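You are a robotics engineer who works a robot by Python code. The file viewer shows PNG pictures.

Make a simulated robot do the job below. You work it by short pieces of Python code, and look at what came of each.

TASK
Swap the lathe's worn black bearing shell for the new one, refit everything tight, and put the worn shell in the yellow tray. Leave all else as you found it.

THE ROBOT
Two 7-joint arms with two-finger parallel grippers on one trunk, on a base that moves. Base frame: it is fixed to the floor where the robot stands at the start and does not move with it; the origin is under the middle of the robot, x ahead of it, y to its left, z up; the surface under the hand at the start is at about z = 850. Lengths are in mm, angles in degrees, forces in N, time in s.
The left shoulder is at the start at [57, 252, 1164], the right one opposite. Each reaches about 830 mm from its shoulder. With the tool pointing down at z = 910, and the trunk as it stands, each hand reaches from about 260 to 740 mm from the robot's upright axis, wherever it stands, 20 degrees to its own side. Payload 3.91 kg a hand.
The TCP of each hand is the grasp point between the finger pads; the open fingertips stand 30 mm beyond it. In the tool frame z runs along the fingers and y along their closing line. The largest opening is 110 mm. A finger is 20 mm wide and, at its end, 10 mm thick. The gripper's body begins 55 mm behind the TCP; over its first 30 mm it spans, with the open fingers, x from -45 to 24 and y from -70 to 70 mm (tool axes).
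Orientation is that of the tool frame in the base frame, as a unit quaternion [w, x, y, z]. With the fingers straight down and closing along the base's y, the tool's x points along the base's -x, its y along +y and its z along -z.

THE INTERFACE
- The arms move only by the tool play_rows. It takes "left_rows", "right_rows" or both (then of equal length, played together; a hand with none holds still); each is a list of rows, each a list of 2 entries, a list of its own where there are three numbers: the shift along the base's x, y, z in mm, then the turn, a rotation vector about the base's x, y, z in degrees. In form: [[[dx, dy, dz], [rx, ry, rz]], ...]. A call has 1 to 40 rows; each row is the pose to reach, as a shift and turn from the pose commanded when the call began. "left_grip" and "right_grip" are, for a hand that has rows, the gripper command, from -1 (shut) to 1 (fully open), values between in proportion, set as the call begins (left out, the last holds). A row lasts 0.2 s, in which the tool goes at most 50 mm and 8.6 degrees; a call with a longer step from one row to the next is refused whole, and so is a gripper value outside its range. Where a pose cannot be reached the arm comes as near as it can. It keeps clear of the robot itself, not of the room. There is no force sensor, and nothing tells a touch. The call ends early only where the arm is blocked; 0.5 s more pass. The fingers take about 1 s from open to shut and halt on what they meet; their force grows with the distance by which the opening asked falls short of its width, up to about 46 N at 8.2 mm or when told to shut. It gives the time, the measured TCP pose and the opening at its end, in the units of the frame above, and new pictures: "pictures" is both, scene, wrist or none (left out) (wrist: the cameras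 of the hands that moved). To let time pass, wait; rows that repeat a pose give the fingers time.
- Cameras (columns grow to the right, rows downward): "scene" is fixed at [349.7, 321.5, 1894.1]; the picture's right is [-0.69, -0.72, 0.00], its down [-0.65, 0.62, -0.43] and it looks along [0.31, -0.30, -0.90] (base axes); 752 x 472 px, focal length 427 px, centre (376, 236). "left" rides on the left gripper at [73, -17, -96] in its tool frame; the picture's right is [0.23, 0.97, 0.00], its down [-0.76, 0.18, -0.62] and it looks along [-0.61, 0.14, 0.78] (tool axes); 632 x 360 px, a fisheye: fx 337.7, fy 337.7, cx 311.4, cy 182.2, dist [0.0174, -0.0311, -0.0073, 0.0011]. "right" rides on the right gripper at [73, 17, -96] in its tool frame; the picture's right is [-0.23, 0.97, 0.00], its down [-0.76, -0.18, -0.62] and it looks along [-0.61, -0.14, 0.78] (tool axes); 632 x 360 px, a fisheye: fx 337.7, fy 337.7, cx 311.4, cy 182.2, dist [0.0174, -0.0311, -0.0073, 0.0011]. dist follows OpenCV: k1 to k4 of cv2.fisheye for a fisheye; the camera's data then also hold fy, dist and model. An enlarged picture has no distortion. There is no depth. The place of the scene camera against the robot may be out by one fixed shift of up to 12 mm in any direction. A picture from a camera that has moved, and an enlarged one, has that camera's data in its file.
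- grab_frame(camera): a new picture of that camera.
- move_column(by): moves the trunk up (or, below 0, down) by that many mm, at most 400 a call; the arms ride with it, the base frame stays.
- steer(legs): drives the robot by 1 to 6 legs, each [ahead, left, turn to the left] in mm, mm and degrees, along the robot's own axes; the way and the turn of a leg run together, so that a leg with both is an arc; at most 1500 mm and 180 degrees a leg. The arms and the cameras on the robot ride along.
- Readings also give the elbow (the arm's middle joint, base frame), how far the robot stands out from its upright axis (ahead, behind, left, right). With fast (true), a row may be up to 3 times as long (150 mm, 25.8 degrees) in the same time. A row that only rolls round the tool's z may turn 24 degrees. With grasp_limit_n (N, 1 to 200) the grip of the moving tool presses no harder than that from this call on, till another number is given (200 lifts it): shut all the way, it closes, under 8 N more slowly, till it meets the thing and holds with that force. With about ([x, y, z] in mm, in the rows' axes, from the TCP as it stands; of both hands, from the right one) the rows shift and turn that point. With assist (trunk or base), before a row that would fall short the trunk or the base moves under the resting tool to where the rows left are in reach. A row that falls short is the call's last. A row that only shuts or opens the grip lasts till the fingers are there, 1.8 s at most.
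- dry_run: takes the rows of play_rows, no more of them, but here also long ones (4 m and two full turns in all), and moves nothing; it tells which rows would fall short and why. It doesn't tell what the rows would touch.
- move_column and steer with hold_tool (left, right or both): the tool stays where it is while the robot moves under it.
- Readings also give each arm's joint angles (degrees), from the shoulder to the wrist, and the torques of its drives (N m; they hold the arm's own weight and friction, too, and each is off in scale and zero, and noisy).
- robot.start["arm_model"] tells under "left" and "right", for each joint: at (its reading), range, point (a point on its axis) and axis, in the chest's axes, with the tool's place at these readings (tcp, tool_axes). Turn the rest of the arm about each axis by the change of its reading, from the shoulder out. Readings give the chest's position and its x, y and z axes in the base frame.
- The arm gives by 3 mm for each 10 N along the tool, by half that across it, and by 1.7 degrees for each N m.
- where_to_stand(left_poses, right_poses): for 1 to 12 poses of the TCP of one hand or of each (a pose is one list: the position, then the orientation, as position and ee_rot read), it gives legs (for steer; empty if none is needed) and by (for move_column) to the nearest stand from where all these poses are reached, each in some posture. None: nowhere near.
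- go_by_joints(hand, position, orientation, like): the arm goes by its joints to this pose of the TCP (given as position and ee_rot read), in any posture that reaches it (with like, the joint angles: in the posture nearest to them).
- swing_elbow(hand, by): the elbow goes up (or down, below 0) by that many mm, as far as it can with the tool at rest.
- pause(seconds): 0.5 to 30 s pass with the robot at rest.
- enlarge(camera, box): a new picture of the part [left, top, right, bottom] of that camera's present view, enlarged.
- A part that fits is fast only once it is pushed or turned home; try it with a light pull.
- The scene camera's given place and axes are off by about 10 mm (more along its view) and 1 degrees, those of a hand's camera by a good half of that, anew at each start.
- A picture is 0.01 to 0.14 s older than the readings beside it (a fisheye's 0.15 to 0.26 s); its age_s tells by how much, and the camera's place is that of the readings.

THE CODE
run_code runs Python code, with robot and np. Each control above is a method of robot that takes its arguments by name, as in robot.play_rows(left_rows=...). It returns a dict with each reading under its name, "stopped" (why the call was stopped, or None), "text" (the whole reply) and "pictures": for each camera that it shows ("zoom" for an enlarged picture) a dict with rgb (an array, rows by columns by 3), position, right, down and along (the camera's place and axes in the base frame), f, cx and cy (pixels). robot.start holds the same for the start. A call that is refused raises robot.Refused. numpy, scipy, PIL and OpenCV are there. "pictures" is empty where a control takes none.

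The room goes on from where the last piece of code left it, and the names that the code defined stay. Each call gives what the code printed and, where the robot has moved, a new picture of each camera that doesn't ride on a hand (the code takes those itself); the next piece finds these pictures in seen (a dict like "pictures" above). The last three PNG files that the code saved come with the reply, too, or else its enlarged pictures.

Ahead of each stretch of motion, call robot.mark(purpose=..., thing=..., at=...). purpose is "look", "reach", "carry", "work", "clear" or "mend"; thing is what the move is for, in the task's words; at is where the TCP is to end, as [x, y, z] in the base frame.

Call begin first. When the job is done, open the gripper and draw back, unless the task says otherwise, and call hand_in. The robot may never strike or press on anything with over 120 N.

Request:
begin()

```text
The code runs in /workdir/runs/start0.
clock: 0.0
left_position: [350.6, 395.7, 1166.3]
left_ee_rot: [0.0, -0.001, 1.0, 0.0]
left_grip_width: 110.1
left_joint angles: [27.5, 120.0, 14.5, 118.5, 124.7, -90.1, 31.7]
left_joint torques: [7.32, 11.11, 5.8, -4.51, -0.07, -0.05, -0.04]
left_elbow: [75.6, 538.7, 1338.3]
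right_position: [299.2, -3.7, 1152.7]
right_ee_rot: [-0.001, 0.0, 1.0, -0.001]
right_grip_width: 110.1
right_joint angles: [126.4, 10.6, -67.5, 116.2, -67.4, 106.0, -68.8]
right_joint torques: [14.07, 1.18, 7.7, -1.66, 0.1, 0.08, -0.05]
right_elbow: [377.5, -285.3, 1245.6]
trunk travel left (down, up): [-425.0, 89.0]
robot x, y, heading: [-1.8, -3.2, 0.0]
stands out: [451.0, 280.0, 617.0, 357.0]
chest position: [39.4, -0.8, 1171.9]
chest axes: [[0.913, 0.0, -0.4079], [0.0, 1.0, 0.0], [0.4079, 0.0, 0.913]]
at 0 s; pictures: scene
```

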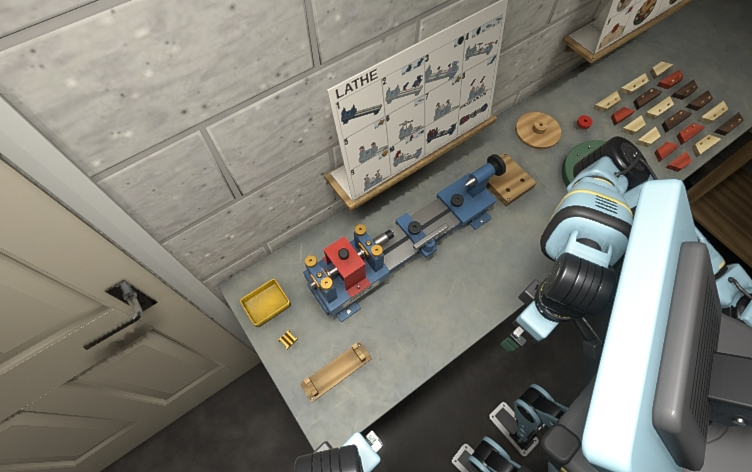

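```python
from PIL import Image
import cv2, json
print({k:v for k,v in robot.start.items() if k not in ('pictures','text')})
def save(p,name,scale=1):
    im=Image.fromarray(p['rgb'])
    if scale!=1: im=im.resize((int(im.width*scale),int(im.height*scale)),Image.LANCZOS)
    im.save(name)
r=robot.enlarge(camera='scene',box=[320,0,520,210]); z1=r['pictures']['zoom']; save(z1,'board.png'); print(z1['rgb'].shape, {k:v for k,v in z1.items() if k!='rgb'})
r=robot.enlarge(camera='scene',box=[290,215,420,330]); z2=r['pictures']['zoom']; save(z2,'head.png')
r=robot.enlarge(camera='scene',box=[230,265,390,410]); z3=r['pictures']['zoom']; save(z3,'tray.png')
```

```text
{'stopped': None, 'clock': 0.0, 'left_position': [350.6, 395.7, 1166.3], 'left_ee_rot': [0.0, -0.001, 1.0, 0.0], 'left_grip_width': 110.1, 'left_joint angles': [27.5, 120.0, 14.5, 118.5, 124.7, -90.1, 31.7], 'left_joint torques': [7.32, 11.11, 5.8, -4.51, -0.07, -0.05, -0.04], 'left_elbow': [75.6, 538.7, 1338.3], 'right_position': [299.2, -3.7, 1152.7], 'right_ee_rot': [-0.001, 0.0, 1.0, -0.001], 'right_grip_width': 110.1, 'right_joint angles': [126.4, 10.6, -67.5, 116.2, -67.4, 106.0, -68.8], 'right_joint torques': [14.07, 1.18, 7.7, -1.66, 0.1, 0.08, -0.05], 'right_elbow': [377.5, -285.3, 1245.6], 'trunk travel left (down, up)': [-425.0, 89.0], 'robot x, y, heading': [-1.8, -3.2, 0.0], 'stands out': [451.0, 280.0, 617.0, 357.0], 'chest position': [39.4, -0.8, 1171.9], 'chest axes': [[0.913, 0.0, -0.4079], [0.0, 1.0, 0.0], [0.4079, 0.0, 0.913]], 'arm_model': {'left': {'at': [27.46, 120.04, 14.53, 118.54, 124.73, -90.07, 31.66], 'range': [[-66.0, 170.0], [-23.0, 147.0], [-147.0, 147.0], [2.0, 144.0], [-164.0, 164.0], [-115.0, 115.0], [-172.0, 172.0]], 'point': [[20.0, 182.0, 0.0], [20.0, 252.0, 0.0], [-3.0, 338.4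, 44.3], [-34.1, 536.3, 167.0], [47.1, 505.8, 222.2], [209.4, 396.4, 295.1], [231.9, 396.4, 244.9]], 'axis': [[0.0, -1.0, 0.0], [0.8873, 0.0, 0.4611], [0.2308, -0.8657, -0.4442], [0.609, 0.4846, -0.6279], [-0.7769, 0.524, -0.3492], [-0.4783, -0.8517, -0.214], [-0.4086, 0.0001, 0.9127]], 'slides': [False, False, False, False, False, False, False], 'tcp': [287.0, 396.4, 121.7], 'tool_axes': [[-0.9127, -0.0011, -0.4086], [-0.001, 1.0, -0.0005], [0.4086, -0.0001, -0.9127]]}, 'right': {'at': [126.37, 10.59, -67.45, 116.19, -67.44, 106.04, -68.78], 'range': [[-66.0, 170.0], [-23.0, 147.0], [-147.0, 147.0], [2.0, 144.0], [-164.0, 164.0], [-115.0, 115.0], [-172.0, 172.0]], 'point': [[20.0, -182.0, 0.0], [20.0, -252.0, 0.0], [99.0, -270.4, 58.2], [280.7, -285.9, 206.3], [258.5, -190.8, 238.2], [168.5, -3.7, 261.2], [191.0, -3.7, 211.0]], 'axis': [[0.0, -1.0, 0.0], [0.593, 0.0, -0.8052], [0.7915, -0.1838, 0.5829], [-0.6044, -0.3769, 0.7019], [-0.4307, 0.8958, 0.1101], [-0.8508, -0.3623, -0.3806], [0.4083, 0.0001, -0.9129]], 'slides': [False, False, False, False, False, False, False], 'tcp': [246.1, -3.7, 87.8], 'tool_axes': [[-0.9129, -0.0003, -0.4083], [-0.0003, 1.0, 0.0], [0.4083, 0.0001, -0.9129]]}}}
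(472, 752, 3) {'position': array([ 349.7,  321.5, 1894.1]), 'right': array([-0.6916, -0.7223,  0.    ]), 'down': array([-0.6528,  0.625 , -0.428 ]), 'along': array([ 0.3091, -0.296 , -0.9038]), 'f': 958.9, 'cx': 277.1, 'cy': 530.4, 'age_s': 0.038}
at 0 s; pictures: board.png, head.png, tray.png
```

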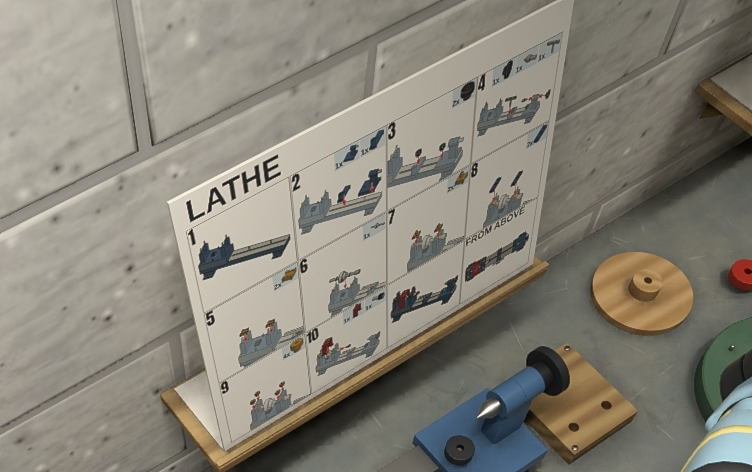

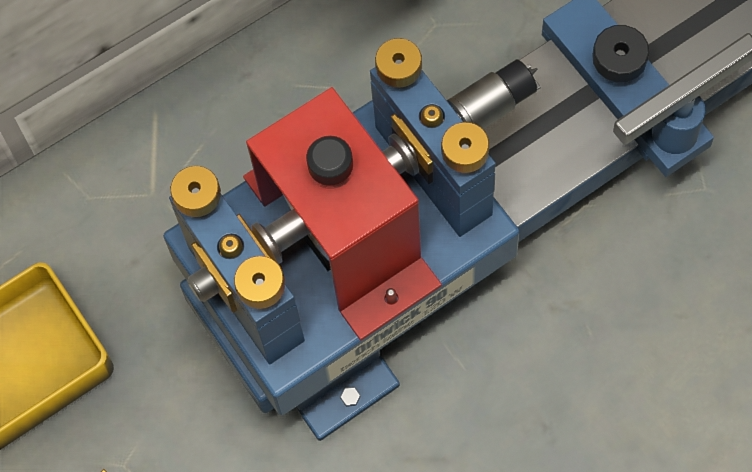

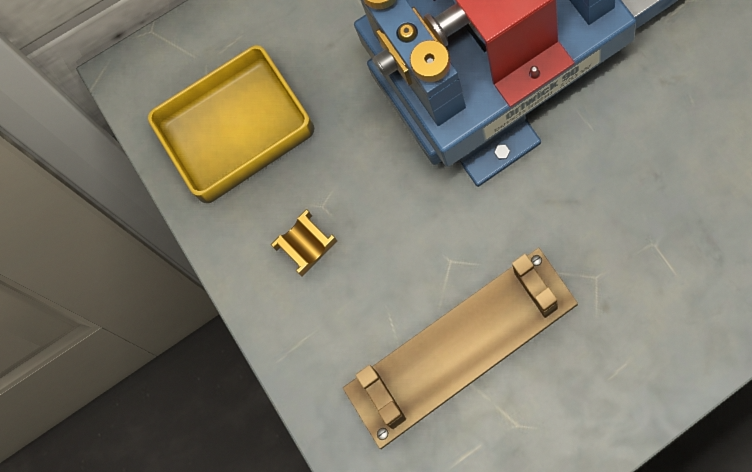

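```python
for i,b in enumerate([[335,120,425,200],[385,65,465,165],[425,5,505,135]]):
    r=robot.enlarge(camera='scene',box=b); z=r['pictures']['zoom']; save(z,f'b{i}.png',1.6)
```

```text
at 0 s; pictures: b0.png, b1.png, b2.png
```

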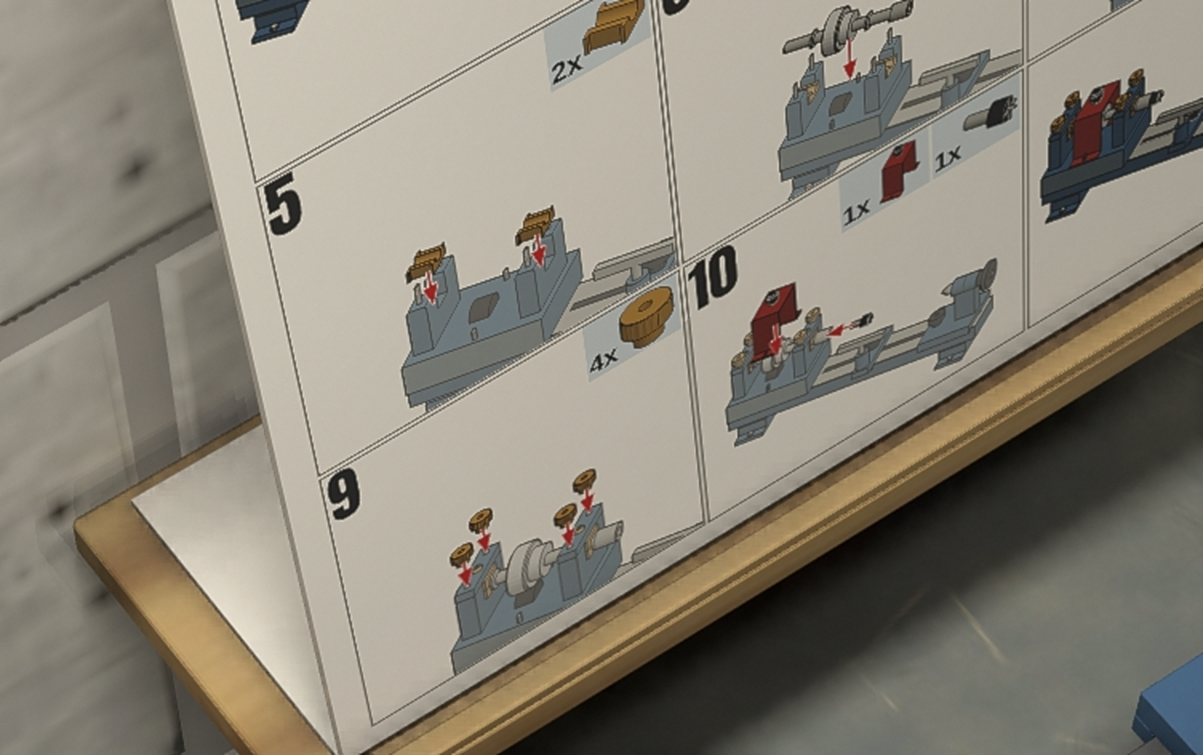

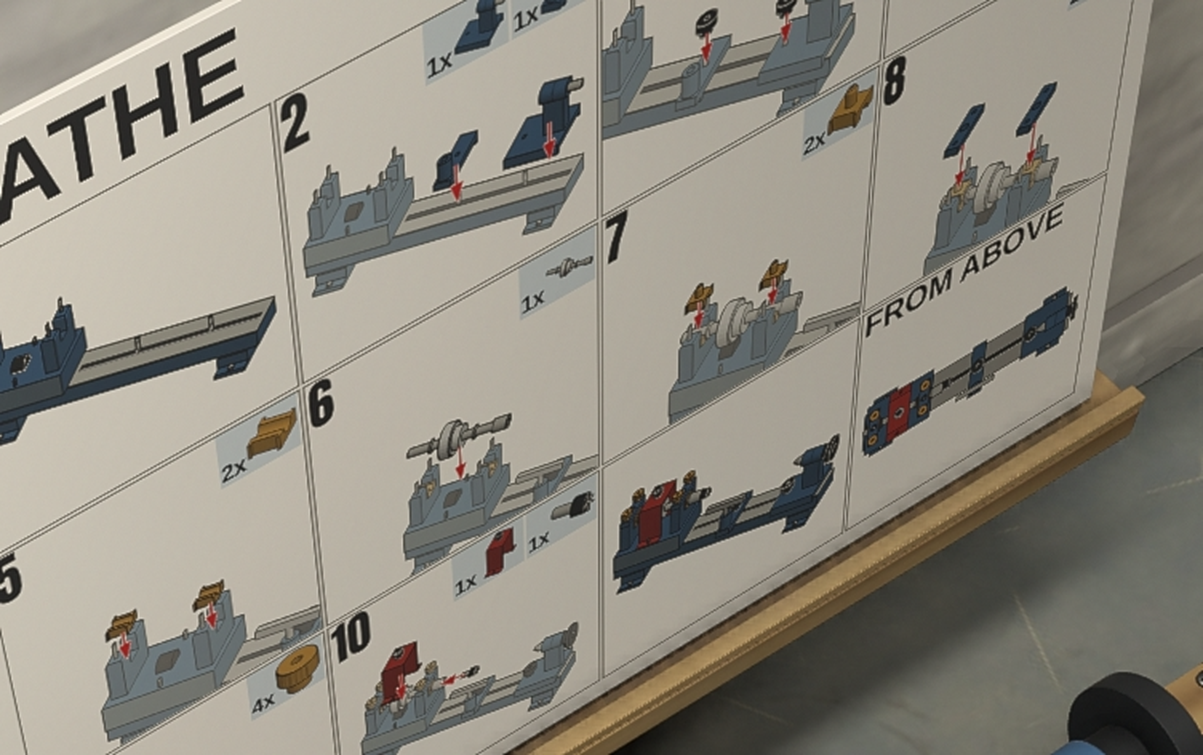

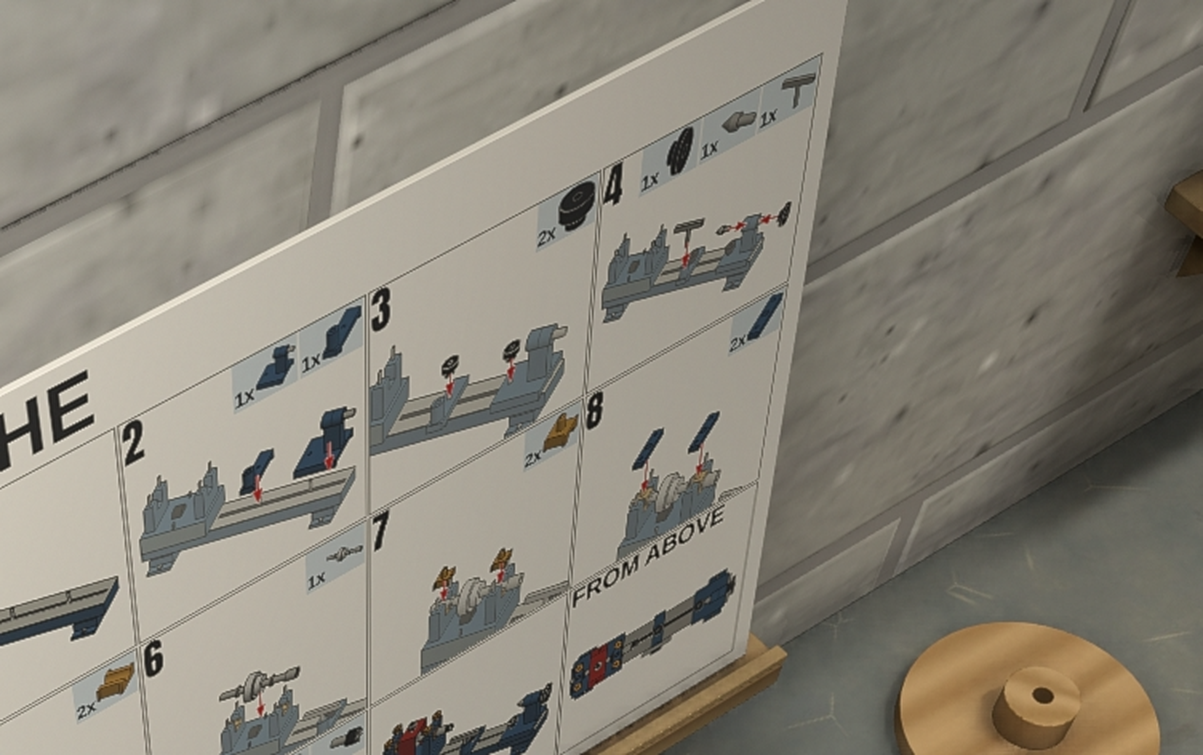

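```python
from scipy.spatial.transform import Rotation as Rot
def ray(p,u,v):
    if p.get('dist') is not None and np.any(p.get('dist')):
        K=np.array([[p['f'],0,p['cx']],[0,p.get('fy',p['f']),p['cy']],[0,0,1.]])
        q=cv2.fisheye.undistortPoints(np.array([[[u,v]]],float),K,np.array(p['dist'],float))[0,0]
        x,y=q
    else:
        x=(u-p['cx'])/p['f']; y=(v-p['cy'])/p['f']
    d=np.array(p['along'])+x*np.array(p['right'])+y*np.array(p['down'])
    return np.array(p['position'],float), d/np.linalg.norm(d)
def onz(p,u,v,z):
    o,d=ray(p,u,v); return o+d*(z-o[2])/d[2]
def proj(p,P):
    P=np.atleast_2d(np.array(P,float))-np.array(p['position'])
    c=np.stack([P@p['right'],P@p['down'],P@p['along']],1)
    if p.get('dist') is not None and np.any(p.get('dist')):
        r=np.hypot(c[:,0],c[:,1]); th=np.arctan2(r,c[:,2]); k=p['dist']
        td=th*(1+k[0]*th**2+k[1]*th**4+k[2]*th**6+k[3]*th**8)
        s=td/np.maximum(r,1e-9)
        return np.stack([p['cx']+p['f']*c[:,0]*s,p['cy']+p.get('fy',p['f'])*c[:,1]*s],1).squeeze()
    return np.stack([p['cx']+p['f']*c[:,0]/c[:,2],p['cy']+p['f']*c[:,1]/c[:,2]],1).squeeze()
def tri(obs):
    A=np.zeros((3,3));b=np.zeros(3);R=[]
    for p,u,v in obs:
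        o,d=ray(p,u,v);M=np.eye(3)-np.outer(d,d);A+=M;b+=M@o;R.append((o,M))
    X=np.linalg.solve(A,b)
    return X,[round(float(np.linalg.norm(M@(X-o))),2) for o,M in R]
np.set_printoptions(precision=1,suppress=True)
S=robot.start['pictures']['scene']
for n,(u,v) in dict(tablecornerFar=(221,283),tablenear=(318,452),tablenear2=(530,300),tray=(265,303),shell=(288,339),cradleL=(310,390),cradleR=(362,351),foot=(348,313),tailfoot=(480,221)).items():
    print(n,onz(S,u,v,850))
for z in (950,980,1000):
  print(z,[ (n,onz(z2,u,v,z)) for n,(u,v) in dict(n1=(195,187),n2=(258,280),n3=(398,59),n4=(465,145),knob=(329,157)).items()])
L0=robot.grab_frame(camera='left')['pictures']['left']; R0=robot.grab_frame(camera='right')['pictures']['right']
print({k:v for k,v in L0.items() if k!='rgb'})
save(L0,'l.png',1.5); save(R0,'r.png',1.5); save(S,'s.png',2)
```

```text
tablecornerFar [886.  360.3 850. ]
tablenear [417.3 432.1 850. ]
tablenear2 [ 308.2 -177.9  850. ]
tray [765.3 310.9 850. ]
shell [654.6 325.5 850. ]
cradleL [527.7 362.3 850. ]
cradleR [509.3 215.1 850. ]
foot [601.6 177.  850. ]
tailfoot [ 541.7 -258.9  850. ]
950 [('n1', array([733.1, 169.2, 950. ])), ('n2', array([664.8, 180. , 950. ])), ('n3', array([712.3,  27.7, 950. ])), ('n4', array([643.9,  37.5, 950. ])), ('knob', array([693.4, 100.3, 950. ]))]
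980 [('n1', array([720.9, 174. , 980. ])), ('n2', array([654.8, 184.5, 980. ])), ('n3', array([700.8,  37. , 980. ])), ('n4', array([634.5,  46.6, 980. ])), ('knob', array([682.5, 107.4, 980. ]))]
1000 [('n1', array([ 712.8,  177.2, 1000. ])), ('n2', array([ 648.2,  187.5, 1000. ])), ('n3', array([ 693.1,   43.2, 1000. ])), ('n4', array([ 628.3,   52.6, 1000. ])), ('knob', array([ 675.2,  112. , 1000. ]))]
{'position': array([ 278.8,  379.8, 1262.4]), 'right': array([-0.2,  1. ,  0. ]), 'down': array([0.8, 0.2, 0.6]), 'along': array([ 0.6,  0.1, -0.8]), 'f': 337.7, 'cx': 311.4, 'cy': 182.2, 'fy': 337.7, 'dist': array([ 0., -0., -0.,  0.]), 'model': 'fisheye', 'age_s': 0.208}
at 0 s; pictures: l.png, r.png, s.png
```

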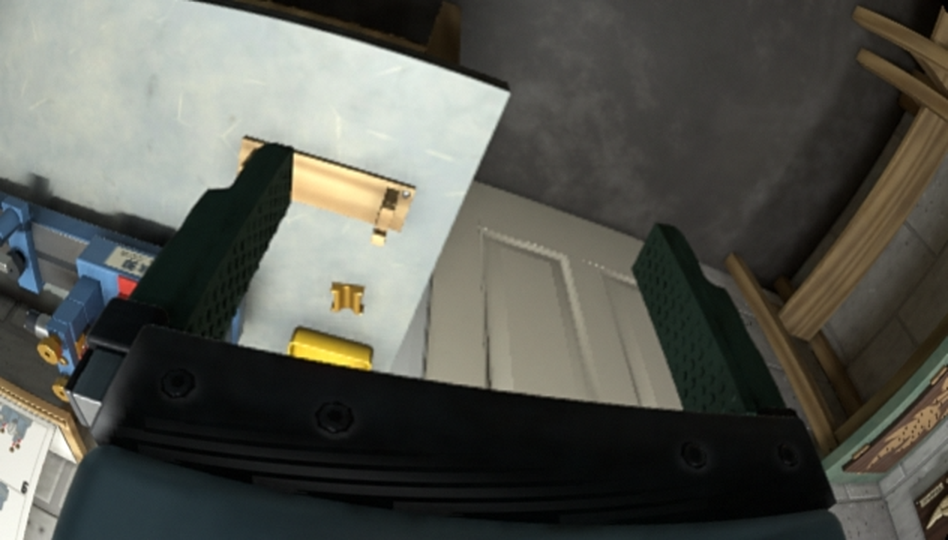

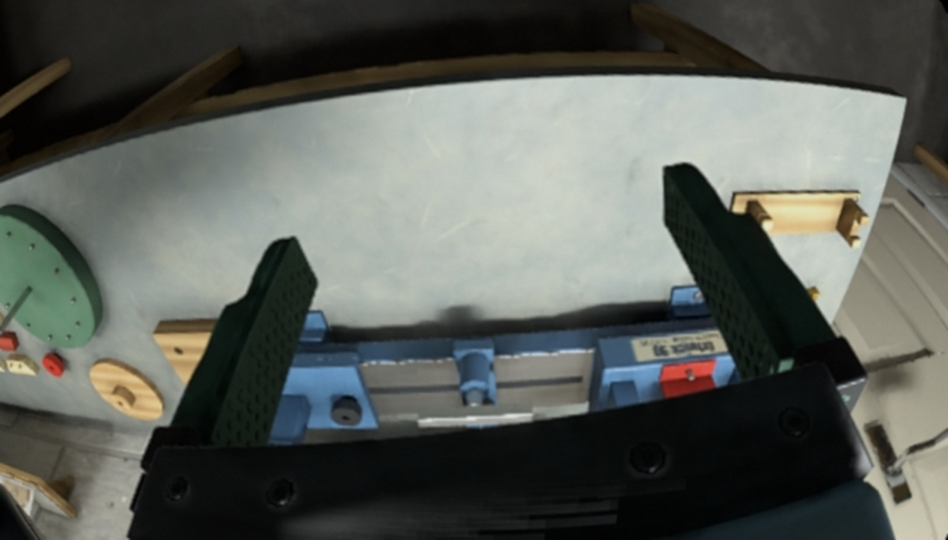

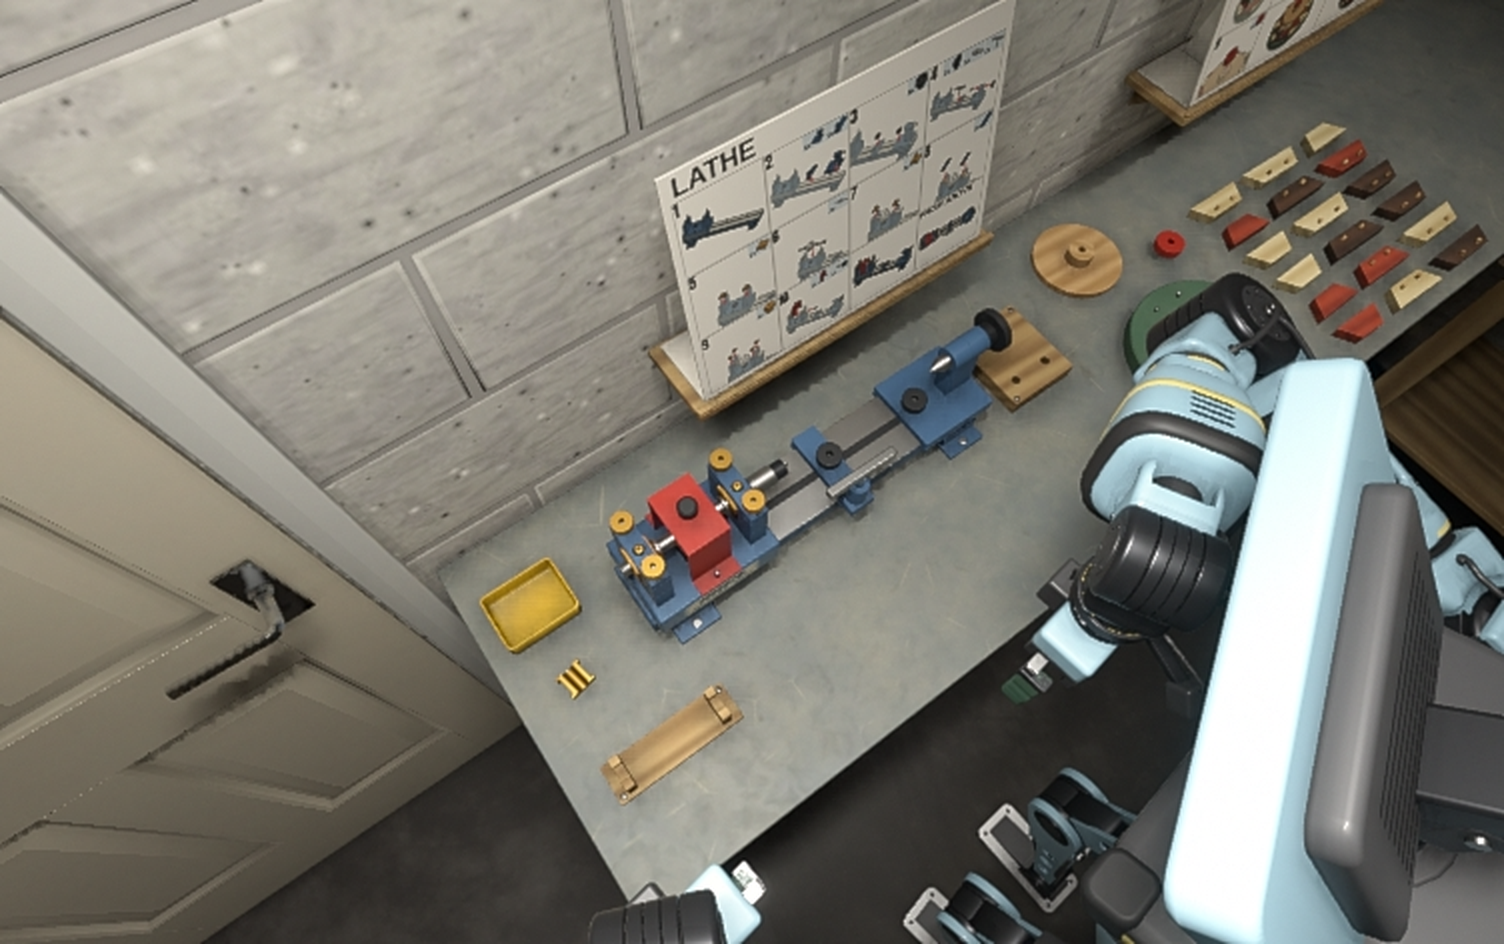

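```python
np.set_printoptions(precision=3,suppress=True)
print({k:v for k,v in L0.items() if k!='rgb'})
np.set_printoptions(precision=1,suppress=True)
def Rdown(yaw):  # fingers down, yaw about base z
    return Rot.from_euler('z',yaw,degrees=True)*Rot.from_quat([0,1,0,0])
def q(R):
    x,y,z,w=R.as_quat(); return [float(w),float(x),float(y),float(z)]
def pose(p,yaw): return [float(a) for a in p]+q(Rdown(yaw))
ps=[pose([713,177,1100],-9),pose([693,43,1100],-9),pose([693,43,1020],-9),pose([765,311,920],-9),pose([655,325,880],-9),pose([518,289,920],-9),pose([450,50,880],-9)]
r=robot.where_to_stand(left_poses=ps); print(r['text'])
for z in (0,100,200):
    print(z,[onz(S,u,v,z) for u,v in [(490,415),(520,388),(455,462),(478,438)]])
r=robot.enlarge(camera='scene',box=[430,330,640,472]); save(r['pictures']['zoom'],'a.png',1.5)
r=robot.enlarge(camera='left',box=[0,130,130,280]); zl=r['pictures']['zoom']; save(zl,'b.png',1.5)
r=robot.enlarge(camera='right',box=[380,170,530,290]); zr=r['pictures']['zoom']; save(zr,'c.png',1.5)
```

```text
{'position': array([ 278.8,  379.8, 1262.4]), 'right': array([-0.229,  0.974,  0.   ]), 'down': array([0.76 , 0.179, 0.625]), 'along': array([ 0.608,  0.143, -0.781]), 'f': 337.7, 'cx': 311.4, 'cy': 182.2, 'fy': 337.7, 'dist': array([ 0.017, -0.031, -0.007,  0.001]), 'model': 'fisheye', 'age_s': 0.208}
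legs: [[150.0, 0.0, 0.0], [0.0, 0.0, -15.0]]
by: 0.0
0 [array([ 88.1, -75. ,   0. ]), array([  68.3, -247.1,    0. ]), array([ 73.6, 156.2,   0. ]), array([66.6, 25.8,  0. ])]
100 [array([101.9, -54. , 100. ]), array([  83.1, -217.1,  100. ]), array([ 88.2, 164.9, 100. ]), array([ 81.6,  41.4, 100. ])]
200 [array([115.7, -33.1, 200. ]), array([  98. , -187.1,  200. ]), array([102.7, 173.7, 200. ]), array([ 96.5,  57. , 200. ])]
at 0 s; pictures: scene, a.png, b.png, c.png
```

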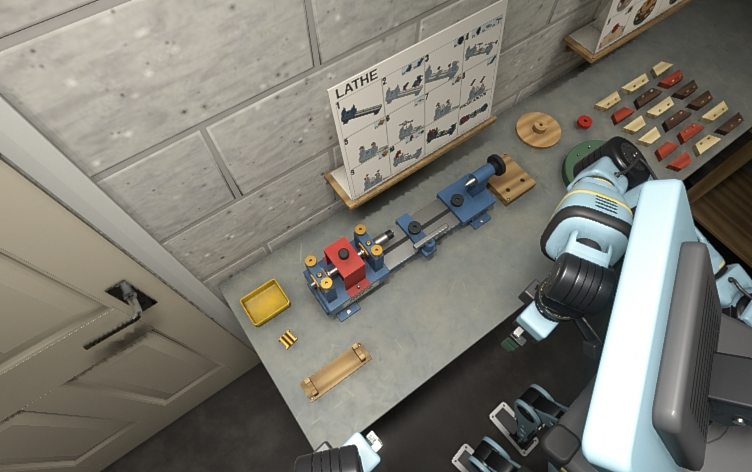

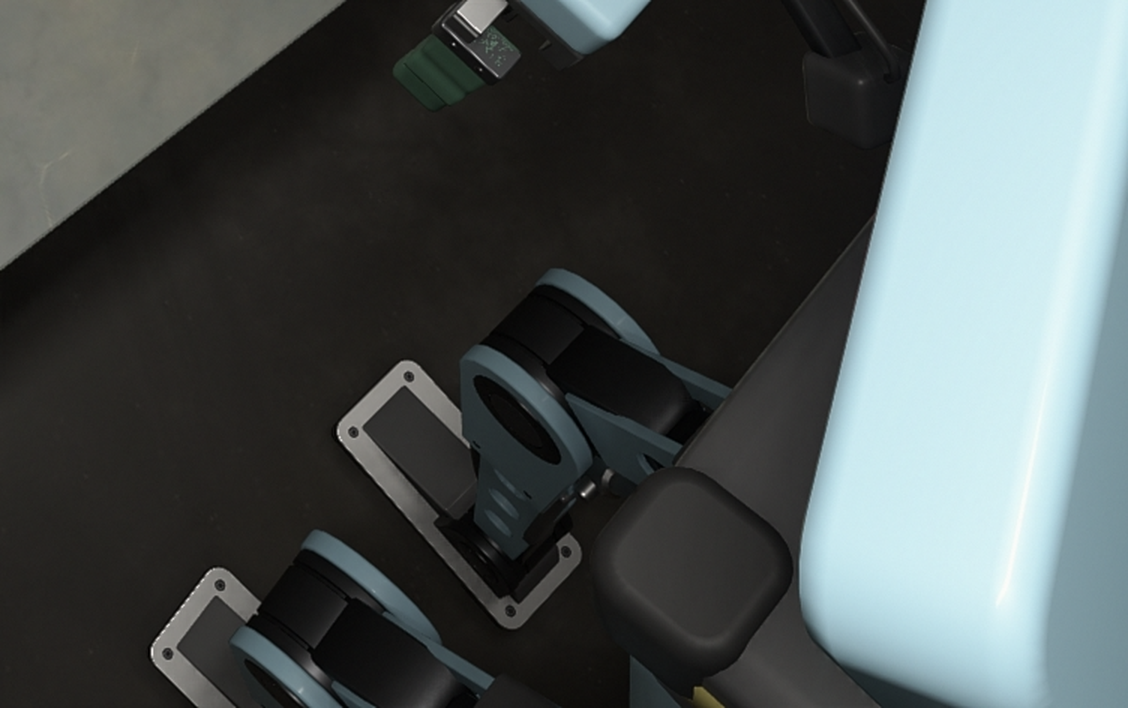

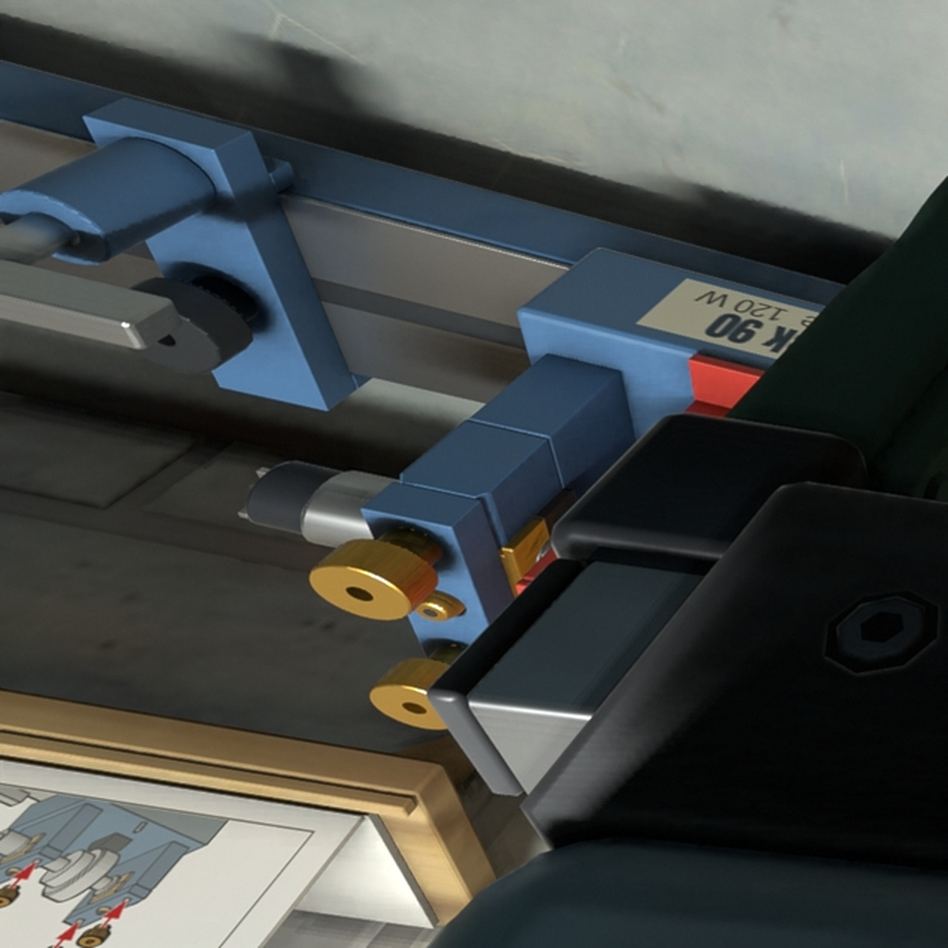

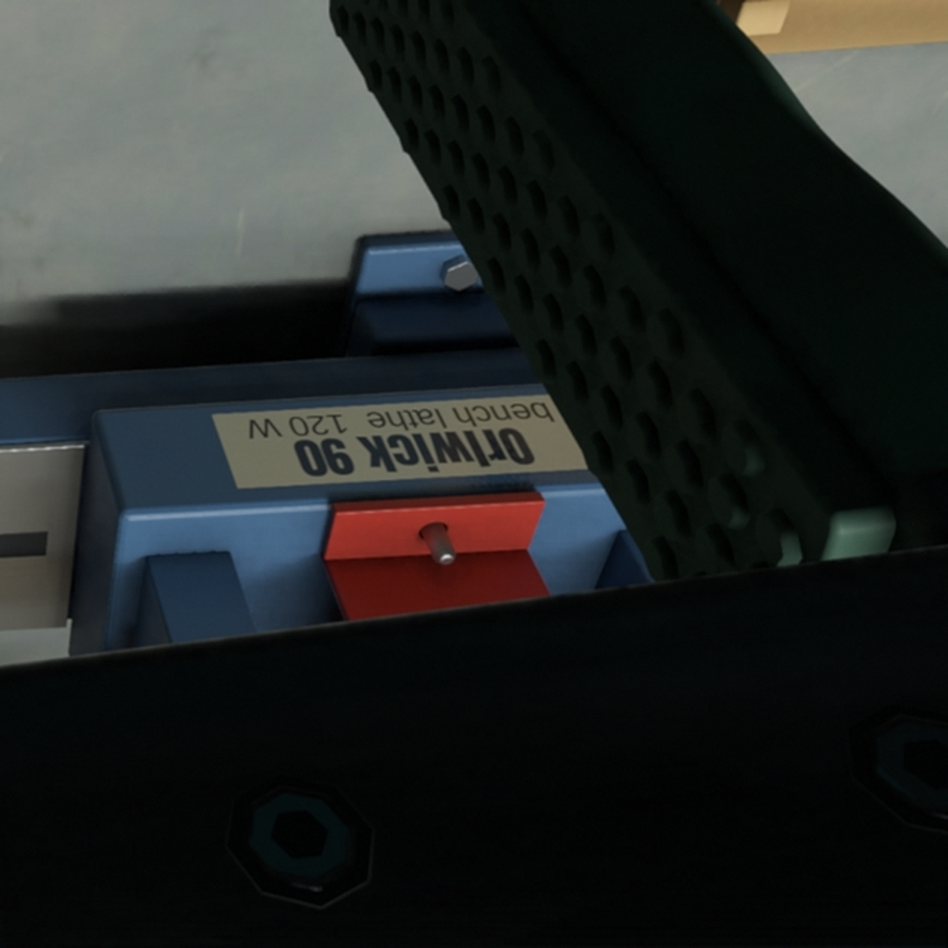

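```python
print({k:v for k,v in zl.items() if k!='rgb'})
print('n4',tri([(z2,465,146),(zl,360/1.5,594/1.5)]))
print('n3',tri([(z2,398,59),(zl,415/1.5,708/1.5)]))
print('oilR',tri([(z2,431,113),(zl,432/1.5,609/1.5)]))
print('pin',tri([(z2,391,292),(zr,446/1.5,558/1.5)]))
print('bolt',tri([(z2,350,396),(zr,458/1.5,276/1.5)]))
print('base corner',tri([(z2,518,228),(zr,122/1.5,514/1.5),(zl,520/1.5,312/1.5)]))
for i,b in enumerate([[296,245,346,305],[345,218,400,275]]):
    r=robot.enlarge(camera='scene',box=b); save(r['pictures']['zoom'],f'b{i}.png',1.6)
r=robot.enlarge(camera='scene',box=[270,322,306,356]); save(r['pictures']['zoom'],f'b2.png',1.6)
```

```text
{'position': array([ 278.8,  379.8, 1262.4]), 'right': array([-0.2,  1. ,  0. ]), 'down': array([0.8, 0.2, 0.6]), 'along': array([ 0.6,  0.1, -0.8]), 'f': 752.0, 'cx': 1079.4, 'cy': 233.0, 'age_s': 0.208}
n4 (array([ 617.7,   72.4, 1046.9]), [6.9, 6.9])
n3 (array([ 679.3,   63.5, 1046.9]), [7.09, 7.09])
oilR (array([ 649.8,   66.7, 1029. ]), [6.61, 6.61])
pin (array([600. , 135.6, 978.5]), [0.53, 0.53])
bolt (array([597.3, 175.8, 880. ]), [2.03, 2.03])
base corner (array([589.5,  58. , 953.3]), [7.53, 3.53, 7.21])
at 0 s; pictures: b0.png, b1.png, b2.png
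```

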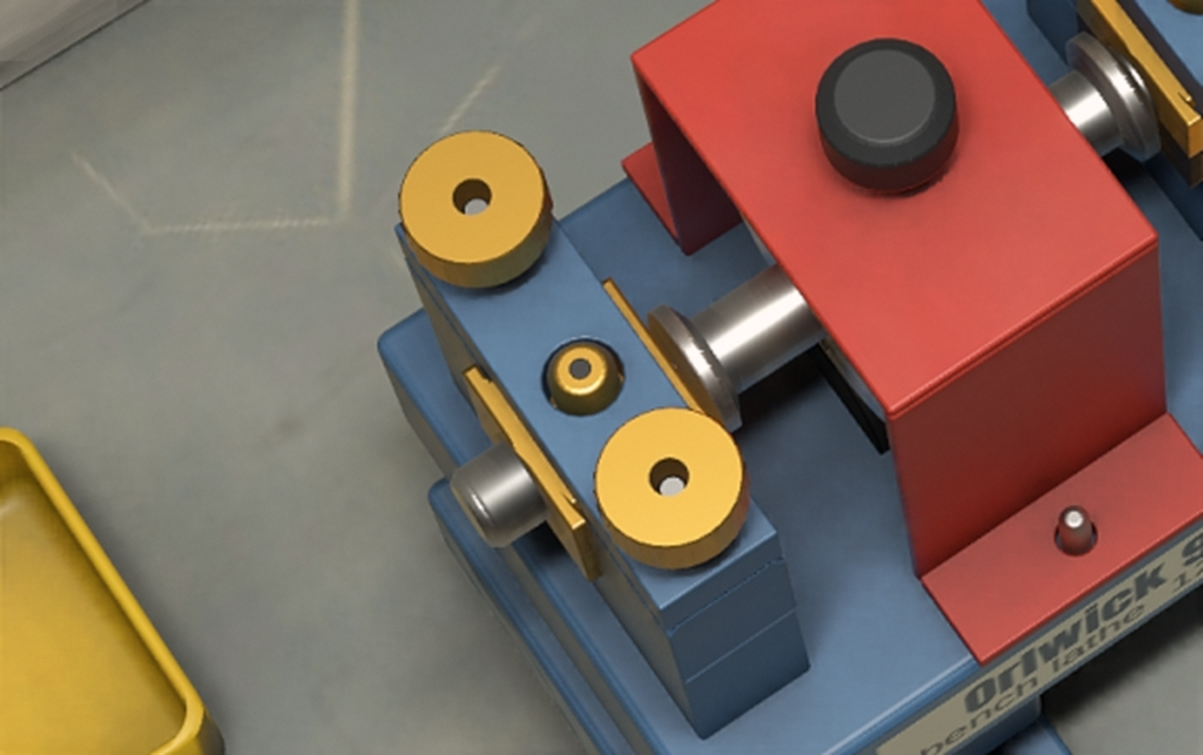

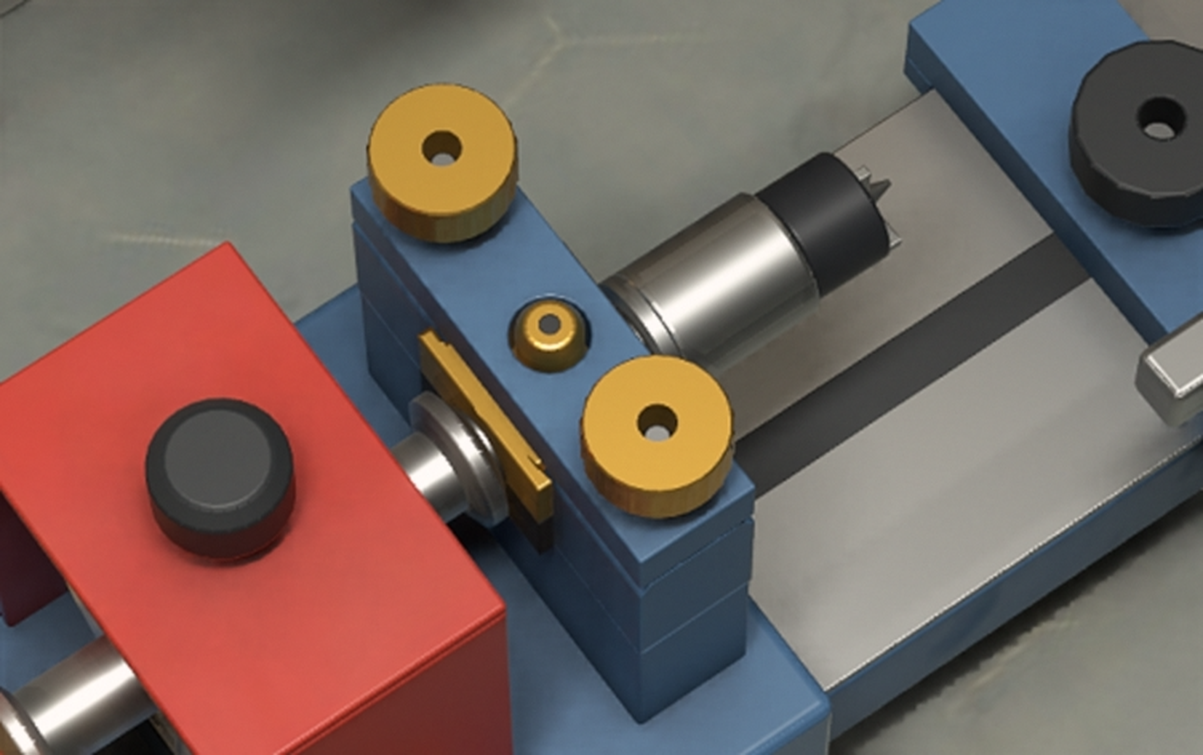

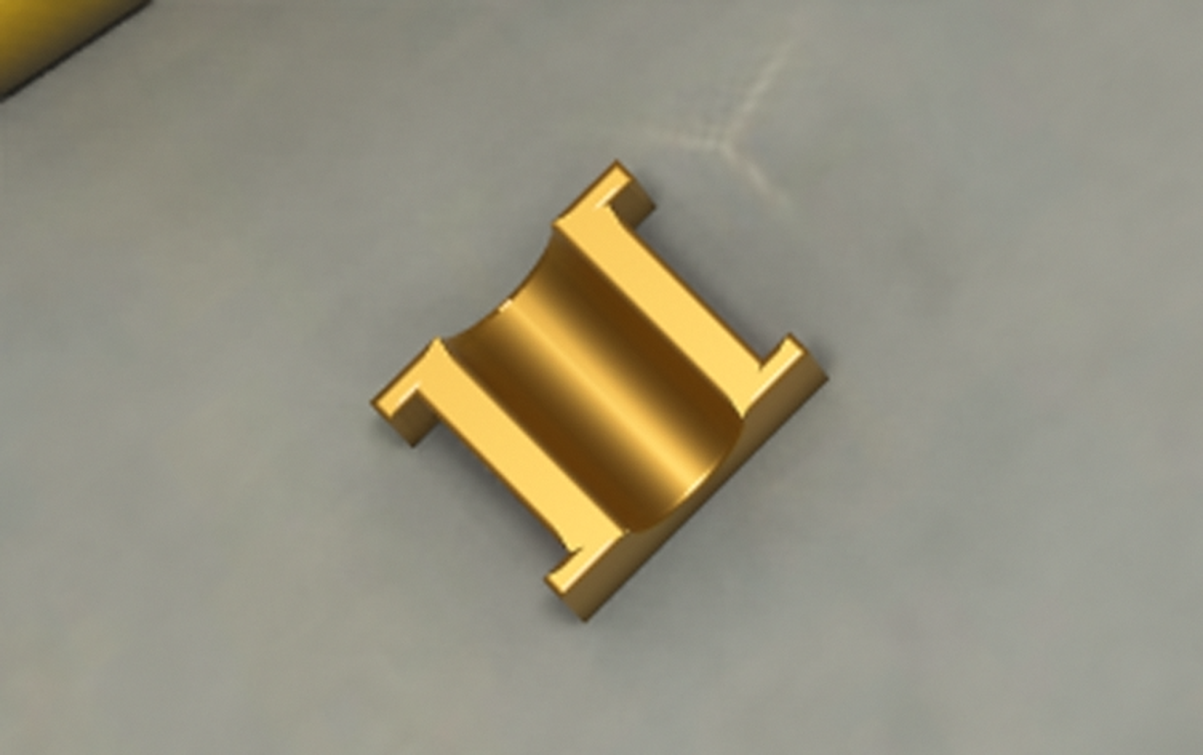

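```python
from scipy.optimize import least_squares
AM=robot.start['arm_model']
def fk(hand,qd,cp,ca,allpts=False):
    m=AM[hand]; R=np.eye(3); t=np.zeros(3); pts=[]
    for i in range(7):
        p=np.array(m['point'][i]); a=np.array(m['axis'][i]); a=a/np.linalg.norm(a)
        pts.append(R@p+t)
        Ri=Rot.from_rotvec(a*np.radians(qd[i]-m['at'][i])).as_matrix()
        t=R@(p-Ri@p)+t; R=R@Ri
    C=np.array(ca).T
    P=C@(R@np.array(m['tcp'])+t)+cp; T=C@R@np.array(m['tool_axes']).T
    if allpts: return P,T,[C@x+cp for x in pts]
    return P,T
def ik(hand,P,R,cp,ca,q0,w=0.02):
    rg=np.array(AM[hand]['range']); Rm=R.as_matrix()
    def f(x):
        p,T=fk(hand,x,cp,ca)
        return np.r_[p-P,5*np.degrees(Rot.from_matrix(T@Rm.T).as_rotvec()),w*(x-q0)]
    s=least_squares(f,np.clip(q0,rg[:,0]+1,rg[:,1]-1),bounds=(rg[:,0],rg[:,1]))
    return s.x,np.linalg.norm(s.fun[:6])
st=robot.start
cp0=np.array(st['chest position']); ca0=np.array(st['chest axes'])
print(fk('left',st['left_joint angles'],cp0,ca0))
tg={'n1':([692,190,1060],-9),'n4':([617,68,1060],-9),'n3':([679,58,1060],-9),'n3hi':([679,58,1130],-9),'guardhi':([655,125,1170],-9),'tray':([765,311,900],-9),'new':([655,325,885],-90),'cradle':([518,289,920],-9),'t1':([440,0,885],-9),'t2':([430,170,885],-9)}
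for dx,dy,th,dz in [(150,0,-15,0),(150,0,-9,0),(150,0,-9,80),(150,-40,-9,40),(130,0,0,40)]:
    Rz=Rot.from_euler('z',th,degrees=True).as_matrix()
    cp=Rz@cp0+[dx,dy,dz]; ca=(Rz@ca0.T).T
    print(dx,dy,th,dz)
    for n,(P,yaw) in tg.items():
        x,e=ik('left',np.array(P,float),Rdown(yaw),cp,ca,np.array(st['left_joint angles']))
        print('  ',n,x.round(0),round(e,1),fk('left',x,cp,ca,True)[2][3].round(0))
```

```text
(array([ 351.1,  395.9, 1166. ]), array([[-1., -0.,  0.],
       [-0.,  1., -0.],
       [-0., -0., -1.]]))
150 0 -15 0
   n1 [ -9. 139.  26. 106. 126. -65.  39.] 0.0 [ 484.  387. 1365.]
   n4 [-17. 147.  44. 116. 123. -64.  64.] 0.0 [ 512.  332. 1370.]
   n3 [-27. 147.  52. 102. 120. -71.  59.] 0.0 [ 543.  322. 1333.]
   n3hi [-22. 147.  56.  97. 125. -81.  56.] 0.0 [ 528.  325. 1354.]
   guardhi [ -1. 147.  34. 104. 138. -76.  43.] 0.0 [ 453.  352. 1415.]
   tray [-33. 131.  22.  87. 119. -53.  20.] 0.0 [ 531.  412. 1264.]
   new [-18. 114.  13. 112.  96. -55. -43.] 0.0 [ 460.  489. 1250.]
   cradle [ 21. 107. -19. 143.  83. -63.  58.] 0.0 [ 386.  529. 1252.]
   t1 [-66. 147.  71. 139.  75. -74. 114.] 35.0 [ 596.  304. 1154.]
   t2 [-51. 128.  45. 144.  74. -64.  96.] 55.3 [ 546.  414. 1202.]
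150 0 -9 0
   n1 [-16. 147.  31. 100. 130. -64.  36.] 0.0 [ 474.  374. 1368.]
   n4 [-34. 147.  65. 110. 114. -76.  68.] 0.0 [ 523.  356. 1310.]
   n3 [-55. 147.  90.  96. 100. -94.  64.] 6.1 [ 557.  348. 1219.]
   n3hi [-47. 147.  90.  94. 107. -98.  62.] 14.4 [ 546.  350. 1260.]
   guardhi [-15. 147.  52.  97. 131. -83.  47.] 0.0 [ 465.  368. 1381.]
   tray [-39. 140.  27.  80. 124. -54.  17.] 0.0 [ 523.  401. 1259.]
   new [-29. 125.  22. 108. 102. -51. -45.] 0.0 [ 461.  475. 1263.]
   cradle [ -8. 113.  12. 139.  86. -61.  59.] 0.0 [ 389.  525. 1261.]
   t1 [-66. 147.  72. 137.  76. -72. 106.] 58.0 [ 562.  348. 1154.]
   t2 [-47. 137.  43. 144.  75. -60.  98.] 34.5 [ 526.  411. 1227.]
150 0 -9 80
   n1 [-24. 147.  30. 102. 123. -55.  40.] 0.0 [ 502.  369. 1414.]
   n4 [-43. 147.  64. 112. 103. -71.  72.] 0.0 [ 544.  353. 1344.]
   n3 [-65. 147.  90.  98.  91. -90.  65.] 2.6 [ 562.  347. 1249.]
   n3hi [-56. 147.  90.  97.  99. -93.  64.] 5.3 [ 558.  348. 1293.]
   guardhi [-19. 147.  47. 104. 126. -71.  50.] 0.0 [ 482.  367. 1443.]
   tray [-51. 142.  28.  75. 124. -46.  16.] 0.0 [ 542.  387. 1290.]
   new [-42. 129.  23. 102.  99. -40. -43.] 0.0 [ 495.  453. 1306.]
   cradle [-31. 116.  18. 134.  71. -52.  67.] 0.0 [ 432.  510. 1308.]
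   t1 [-66. 147.  59. 134.  66. -60. 106.] 79.9 [ 561.  351. 1228.]
   t2 [-62. 137.  40. 143.  50. -61. 109.] 0.0 [ 533.  411. 1239.]
150 -40 -9 40
   n1 [-18. 142.  28. 102. 124. -60.  34.] 0.0 [ 474.  361. 1387.]
   n4 [-25. 147.  47. 115. 116. -63.  62.] 0.0 [ 502.  323. 1379.]
   n3 [-37. 147.  58. 100. 112. -72.  57.] 0.0 [ 531.  316. 1333.]
   n3hi [-31. 147.  61.  97. 118. -80.  54.] 0.0 [ 517.  317. 1360.]
   guardhi [ -8. 147.  36. 103. 134. -72.  40.] 0.0 [ 443.  336. 1436.]
   tray [-45. 137.  27.  76. 124. -51.  11.] 0.0 [ 523.  374. 1271.]
   new [-33. 122.  20. 103. 101. -47. -51.] 0.0 [ 458.  446. 1280.]
   cradle [ -5. 101.   3. 135.  78. -65.  51.] 0.0 [ 354.  512. 1246.]
   t1 [-66. 147.  63. 138.  69. -68. 108.] 37.0 [ 561.  310. 1190.]
   t2 [-52. 126.  37. 144.  61. -60.  93.] 25.9 [ 493.  423. 1229.]
130 0 0 40
   n1 [-51. 147.  75.  86. 103. -85.  42.] 0.1 [ 475.  408. 1272.]
   n4 [-60. 147.  90. 107.  95. -86.  65.] 47.6 [ 481.  407. 1235.]
   n3 [-61. 147.  90.  99.  94. -84.  57.] 77.5 [ 482.  407. 1231.]
   n3hi [-52. 147.  90.  98. 101. -87.  56.] 82.3 [ 475.  407. 1273.]
   guardhi [-47. 147.  90.  94. 106. -96.  53.] 30.0 [ 467.  407. 1299.]
   tray [-66. 147.  67.  60. 102. -69.  16.] 6.8 [ 482.  409. 1192.]
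   new [-46. 141.  34.  91. 110. -48. -53.] 0.0 [ 451.  445. 1273.]
   cradle [-30. 135.  25. 126.  90. -46.  57.] 0.0 [ 401.  478. 1324.]
   t1 [-66. 147.  68. 132.  73. -64.  93.] 101.4 [ 482.  409. 1192.]
   t2 [-51. 147.  44. 138.  68. -56.  98.] 0.0 [ 474.  415. 1257.]
at 0 s; pictures: none, as the robot has not moved
```

```python
rg=np.array(AM['left']['range'])
def ikbest(hand,P,R,cp,ca,q0):
    rg=np.array(AM[hand]['range']); Rm=R.as_matrix(); mid=rg.mean(1); half=(rg[:,1]-rg[:,0])/2
    def f(x):
        p,T=fk(hand,x,cp,ca)
        u=((x-mid)/half)[:6]
        return np.r_[p-P,5*np.degrees(Rot.from_matrix(T@Rm.T).as_rotvec()),0.7*u**4]
    s=least_squares(f,np.clip(q0,rg[:,0]+1,rg[:,1]-1),bounds=(rg[:,0],rg[:,1]),max_nfev=200)
    return s.x,np.linalg.norm(s.fun[:6])
for dx,dy,th,dz in [(150,0,-15,0),(120,0,-9,80),(150,0,-9,80),(150,60,-9,80)]:
    Rz=Rot.from_euler('z',th,degrees=True).as_matrix()
    cp=Rz@cp0+[dx,dy,dz]; ca=(Rz@ca0.T).T
    print(dx,dy,th,dz)
    for n,(P,yaw) in tg.items():
        x,e=ikbest('left',np.array(P,float),Rdown(yaw),cp,ca,np.array([126,30,67,100,67,-90,60.]))
        print('  ',n,x.round(0),round(e,1),fk('left',x,cp,ca,True)[2][3].round(0))
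```

```text
150 0 -15 0
   n1 [132.  60. -98. 106. 101. -95.  52.] 0.0 [ 519.  444. 1220.]
   n4 [133.  45. -97. 116. 105. -90.  76.] 0.0 [ 562.  372. 1243.]
   n3 [132.  41. -99. 102. 104. -90.  66.] 0.0 [ 572.  348. 1242.]
   n3hi [140.  39. -98.  97. 111. -95.  64.] 0.0 [ 563.  341. 1280.]
   guardhi [ 145.   49.  -97.  104.  114. -102.   62.] 0.0 [ 531.  398. 1286.]
   tray [104.  66. -89.  87.  86. -82.  27.] 0.0 [ 503.  467. 1137.]
   new [ 90.  82. -79. 112.  82. -79. -44.] 0.0 [ 426.  522. 1137.]
   cradle [-22.  82.  36. 143.  78. -88.  54.] 0.0 [ 353.  549. 1127.]
   t1 [ 110.   25. -106.  136.   75.  -80.  119.] 0.0 [ 602.  256. 1134.]
   t2 [ 139.   45. -147.  144.   75.  -53.  100.] 55.3 [ 556.  381. 1246.]
120 0 -9 80
   n1 [121.  48. -98.  95.  94. -86.  46.] 0.0 [ 493.  425. 1268.]
   n4 [122.  35. -99. 105.  95. -84.  69.] 0.0 [ 525.  361. 1279.]
   n3 [121.  30. -99.  90.  96. -85.  59.] 0.0 [ 536.  330. 1276.]
   n3hi [129.  29. -99.  88. 103. -89.  57.] 0.0 [ 529.  328. 1320.]
   guardhi [135.  41. -99.  97. 106. -93.  56.] 0.0 [ 499.  390. 1337.]
   tray [ 96.  46. -86.  64.  83. -76.  18.] 0.0 [ 487.  420. 1167.]
   new [ 85.  64. -81.  95.  76. -74. -49.] 0.0 [ 414.  496. 1164.]
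   cradle [ 81.  77. -81. 128.  70. -77.  53.] 0.0 [ 355.  538. 1191.]
   t1 [  96.   22. -105.  121.   64.  -81.  103.] 0.0 [ 529.  289. 1137.]
   t2 [ 83.  57. -96. 139.  54. -82.  85.] 0.0 [ 428.  473. 1134.]
150 0 -9 80
   n1 [121.  51. -98. 102.  94. -86.  51.] 0.0 [ 512.  440. 1268.]
   n4 [123.  37. -99. 112.  95. -84.  74.] 0.0 [ 552.  368. 1281.]
   n3 [122.  32. -99.  97.  96. -84.  64.] 0.0 [ 562.  342. 1278.]
   n3hi [130.  31. -99.  95. 103. -88.  63.] 0.0 [ 555.  341. 1322.]
   guardhi [136.  43. -98. 104. 107. -93.  61.] 0.0 [ 522.  403. 1337.]
   tray [ 95.  52. -86.  75.  81. -76.  23.] 0.0 [ 499.  445. 1170.]
   new [ 81.  67. -78. 102.  74. -75. -46.] 0.0 [ 425.  510. 1164.]
   cradle [ 76.  80. -78. 134.  67. -76.  56.] 0.0 [ 369.  546. 1194.]
   t1 [  96.   20. -107.  125.   62.  -82.  109.] 0.0 [ 559.  279. 1134.]
   t2 [ 80.  57. -98. 143.  50. -84.  90.] 0.0 [ 453.  474. 1126.]
150 60 -9 80
   n1 [121.  42. -99. 100.  95. -85.  57.] 0.0 [ 539.  457. 1273.]
   n4 [123.  26. -99. 105.  96. -83.  78.] 0.0 [ 570.  371. 1285.]
   n3 [121.  22. -99.  90.  97. -84.  67.] 0.0 [ 575.  347. 1280.]
   n3hi [129.  22. -99.  88. 104. -88.  65.] 0.0 [ 567.  346. 1324.]
   guardhi [135.  33. -98. 100. 108. -91.  65.] 0.0 [ 544.  413. 1345.]
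   tray [ 96.  46. -88.  76.  81. -76.  31.] 0.0 [ 518.  478. 1168.]
   new [ 84.  61. -81. 104.  72. -77. -37.] 0.0 [ 453.  545. 1153.]
   cradle [ 87.  69. -89. 135.  66. -80.  68.] 0.0 [ 423.  575. 1177.]
   t1 [  96.   10. -106.  115.   66.  -81.  110.] 0.0 [ 561.  277. 1135.]
   t2 [  88.   43. -105.  139.   53.  -85.  101.] 0.0 [ 510.  464. 1122.]
at 0 s; pictures: none, as the robot has not moved
```

```python
r=robot.enlarge(camera='scene',box=[310,150,400,225]); z4=r['pictures']['zoom']; save(z4,'a.png',1.5)
r=robot.enlarge(camera='left',box=[0,230,90,360]); zl2=r['pictures']['zoom']; save(zl2,'b.png',1.5)
r=robot.enlarge(camera='scene',box=[480,230,660,370]); save(r['pictures']['zoom'],'c.png',1.5)
```

```text
at 0 s; pictures: a.png, b.png, c.png
```

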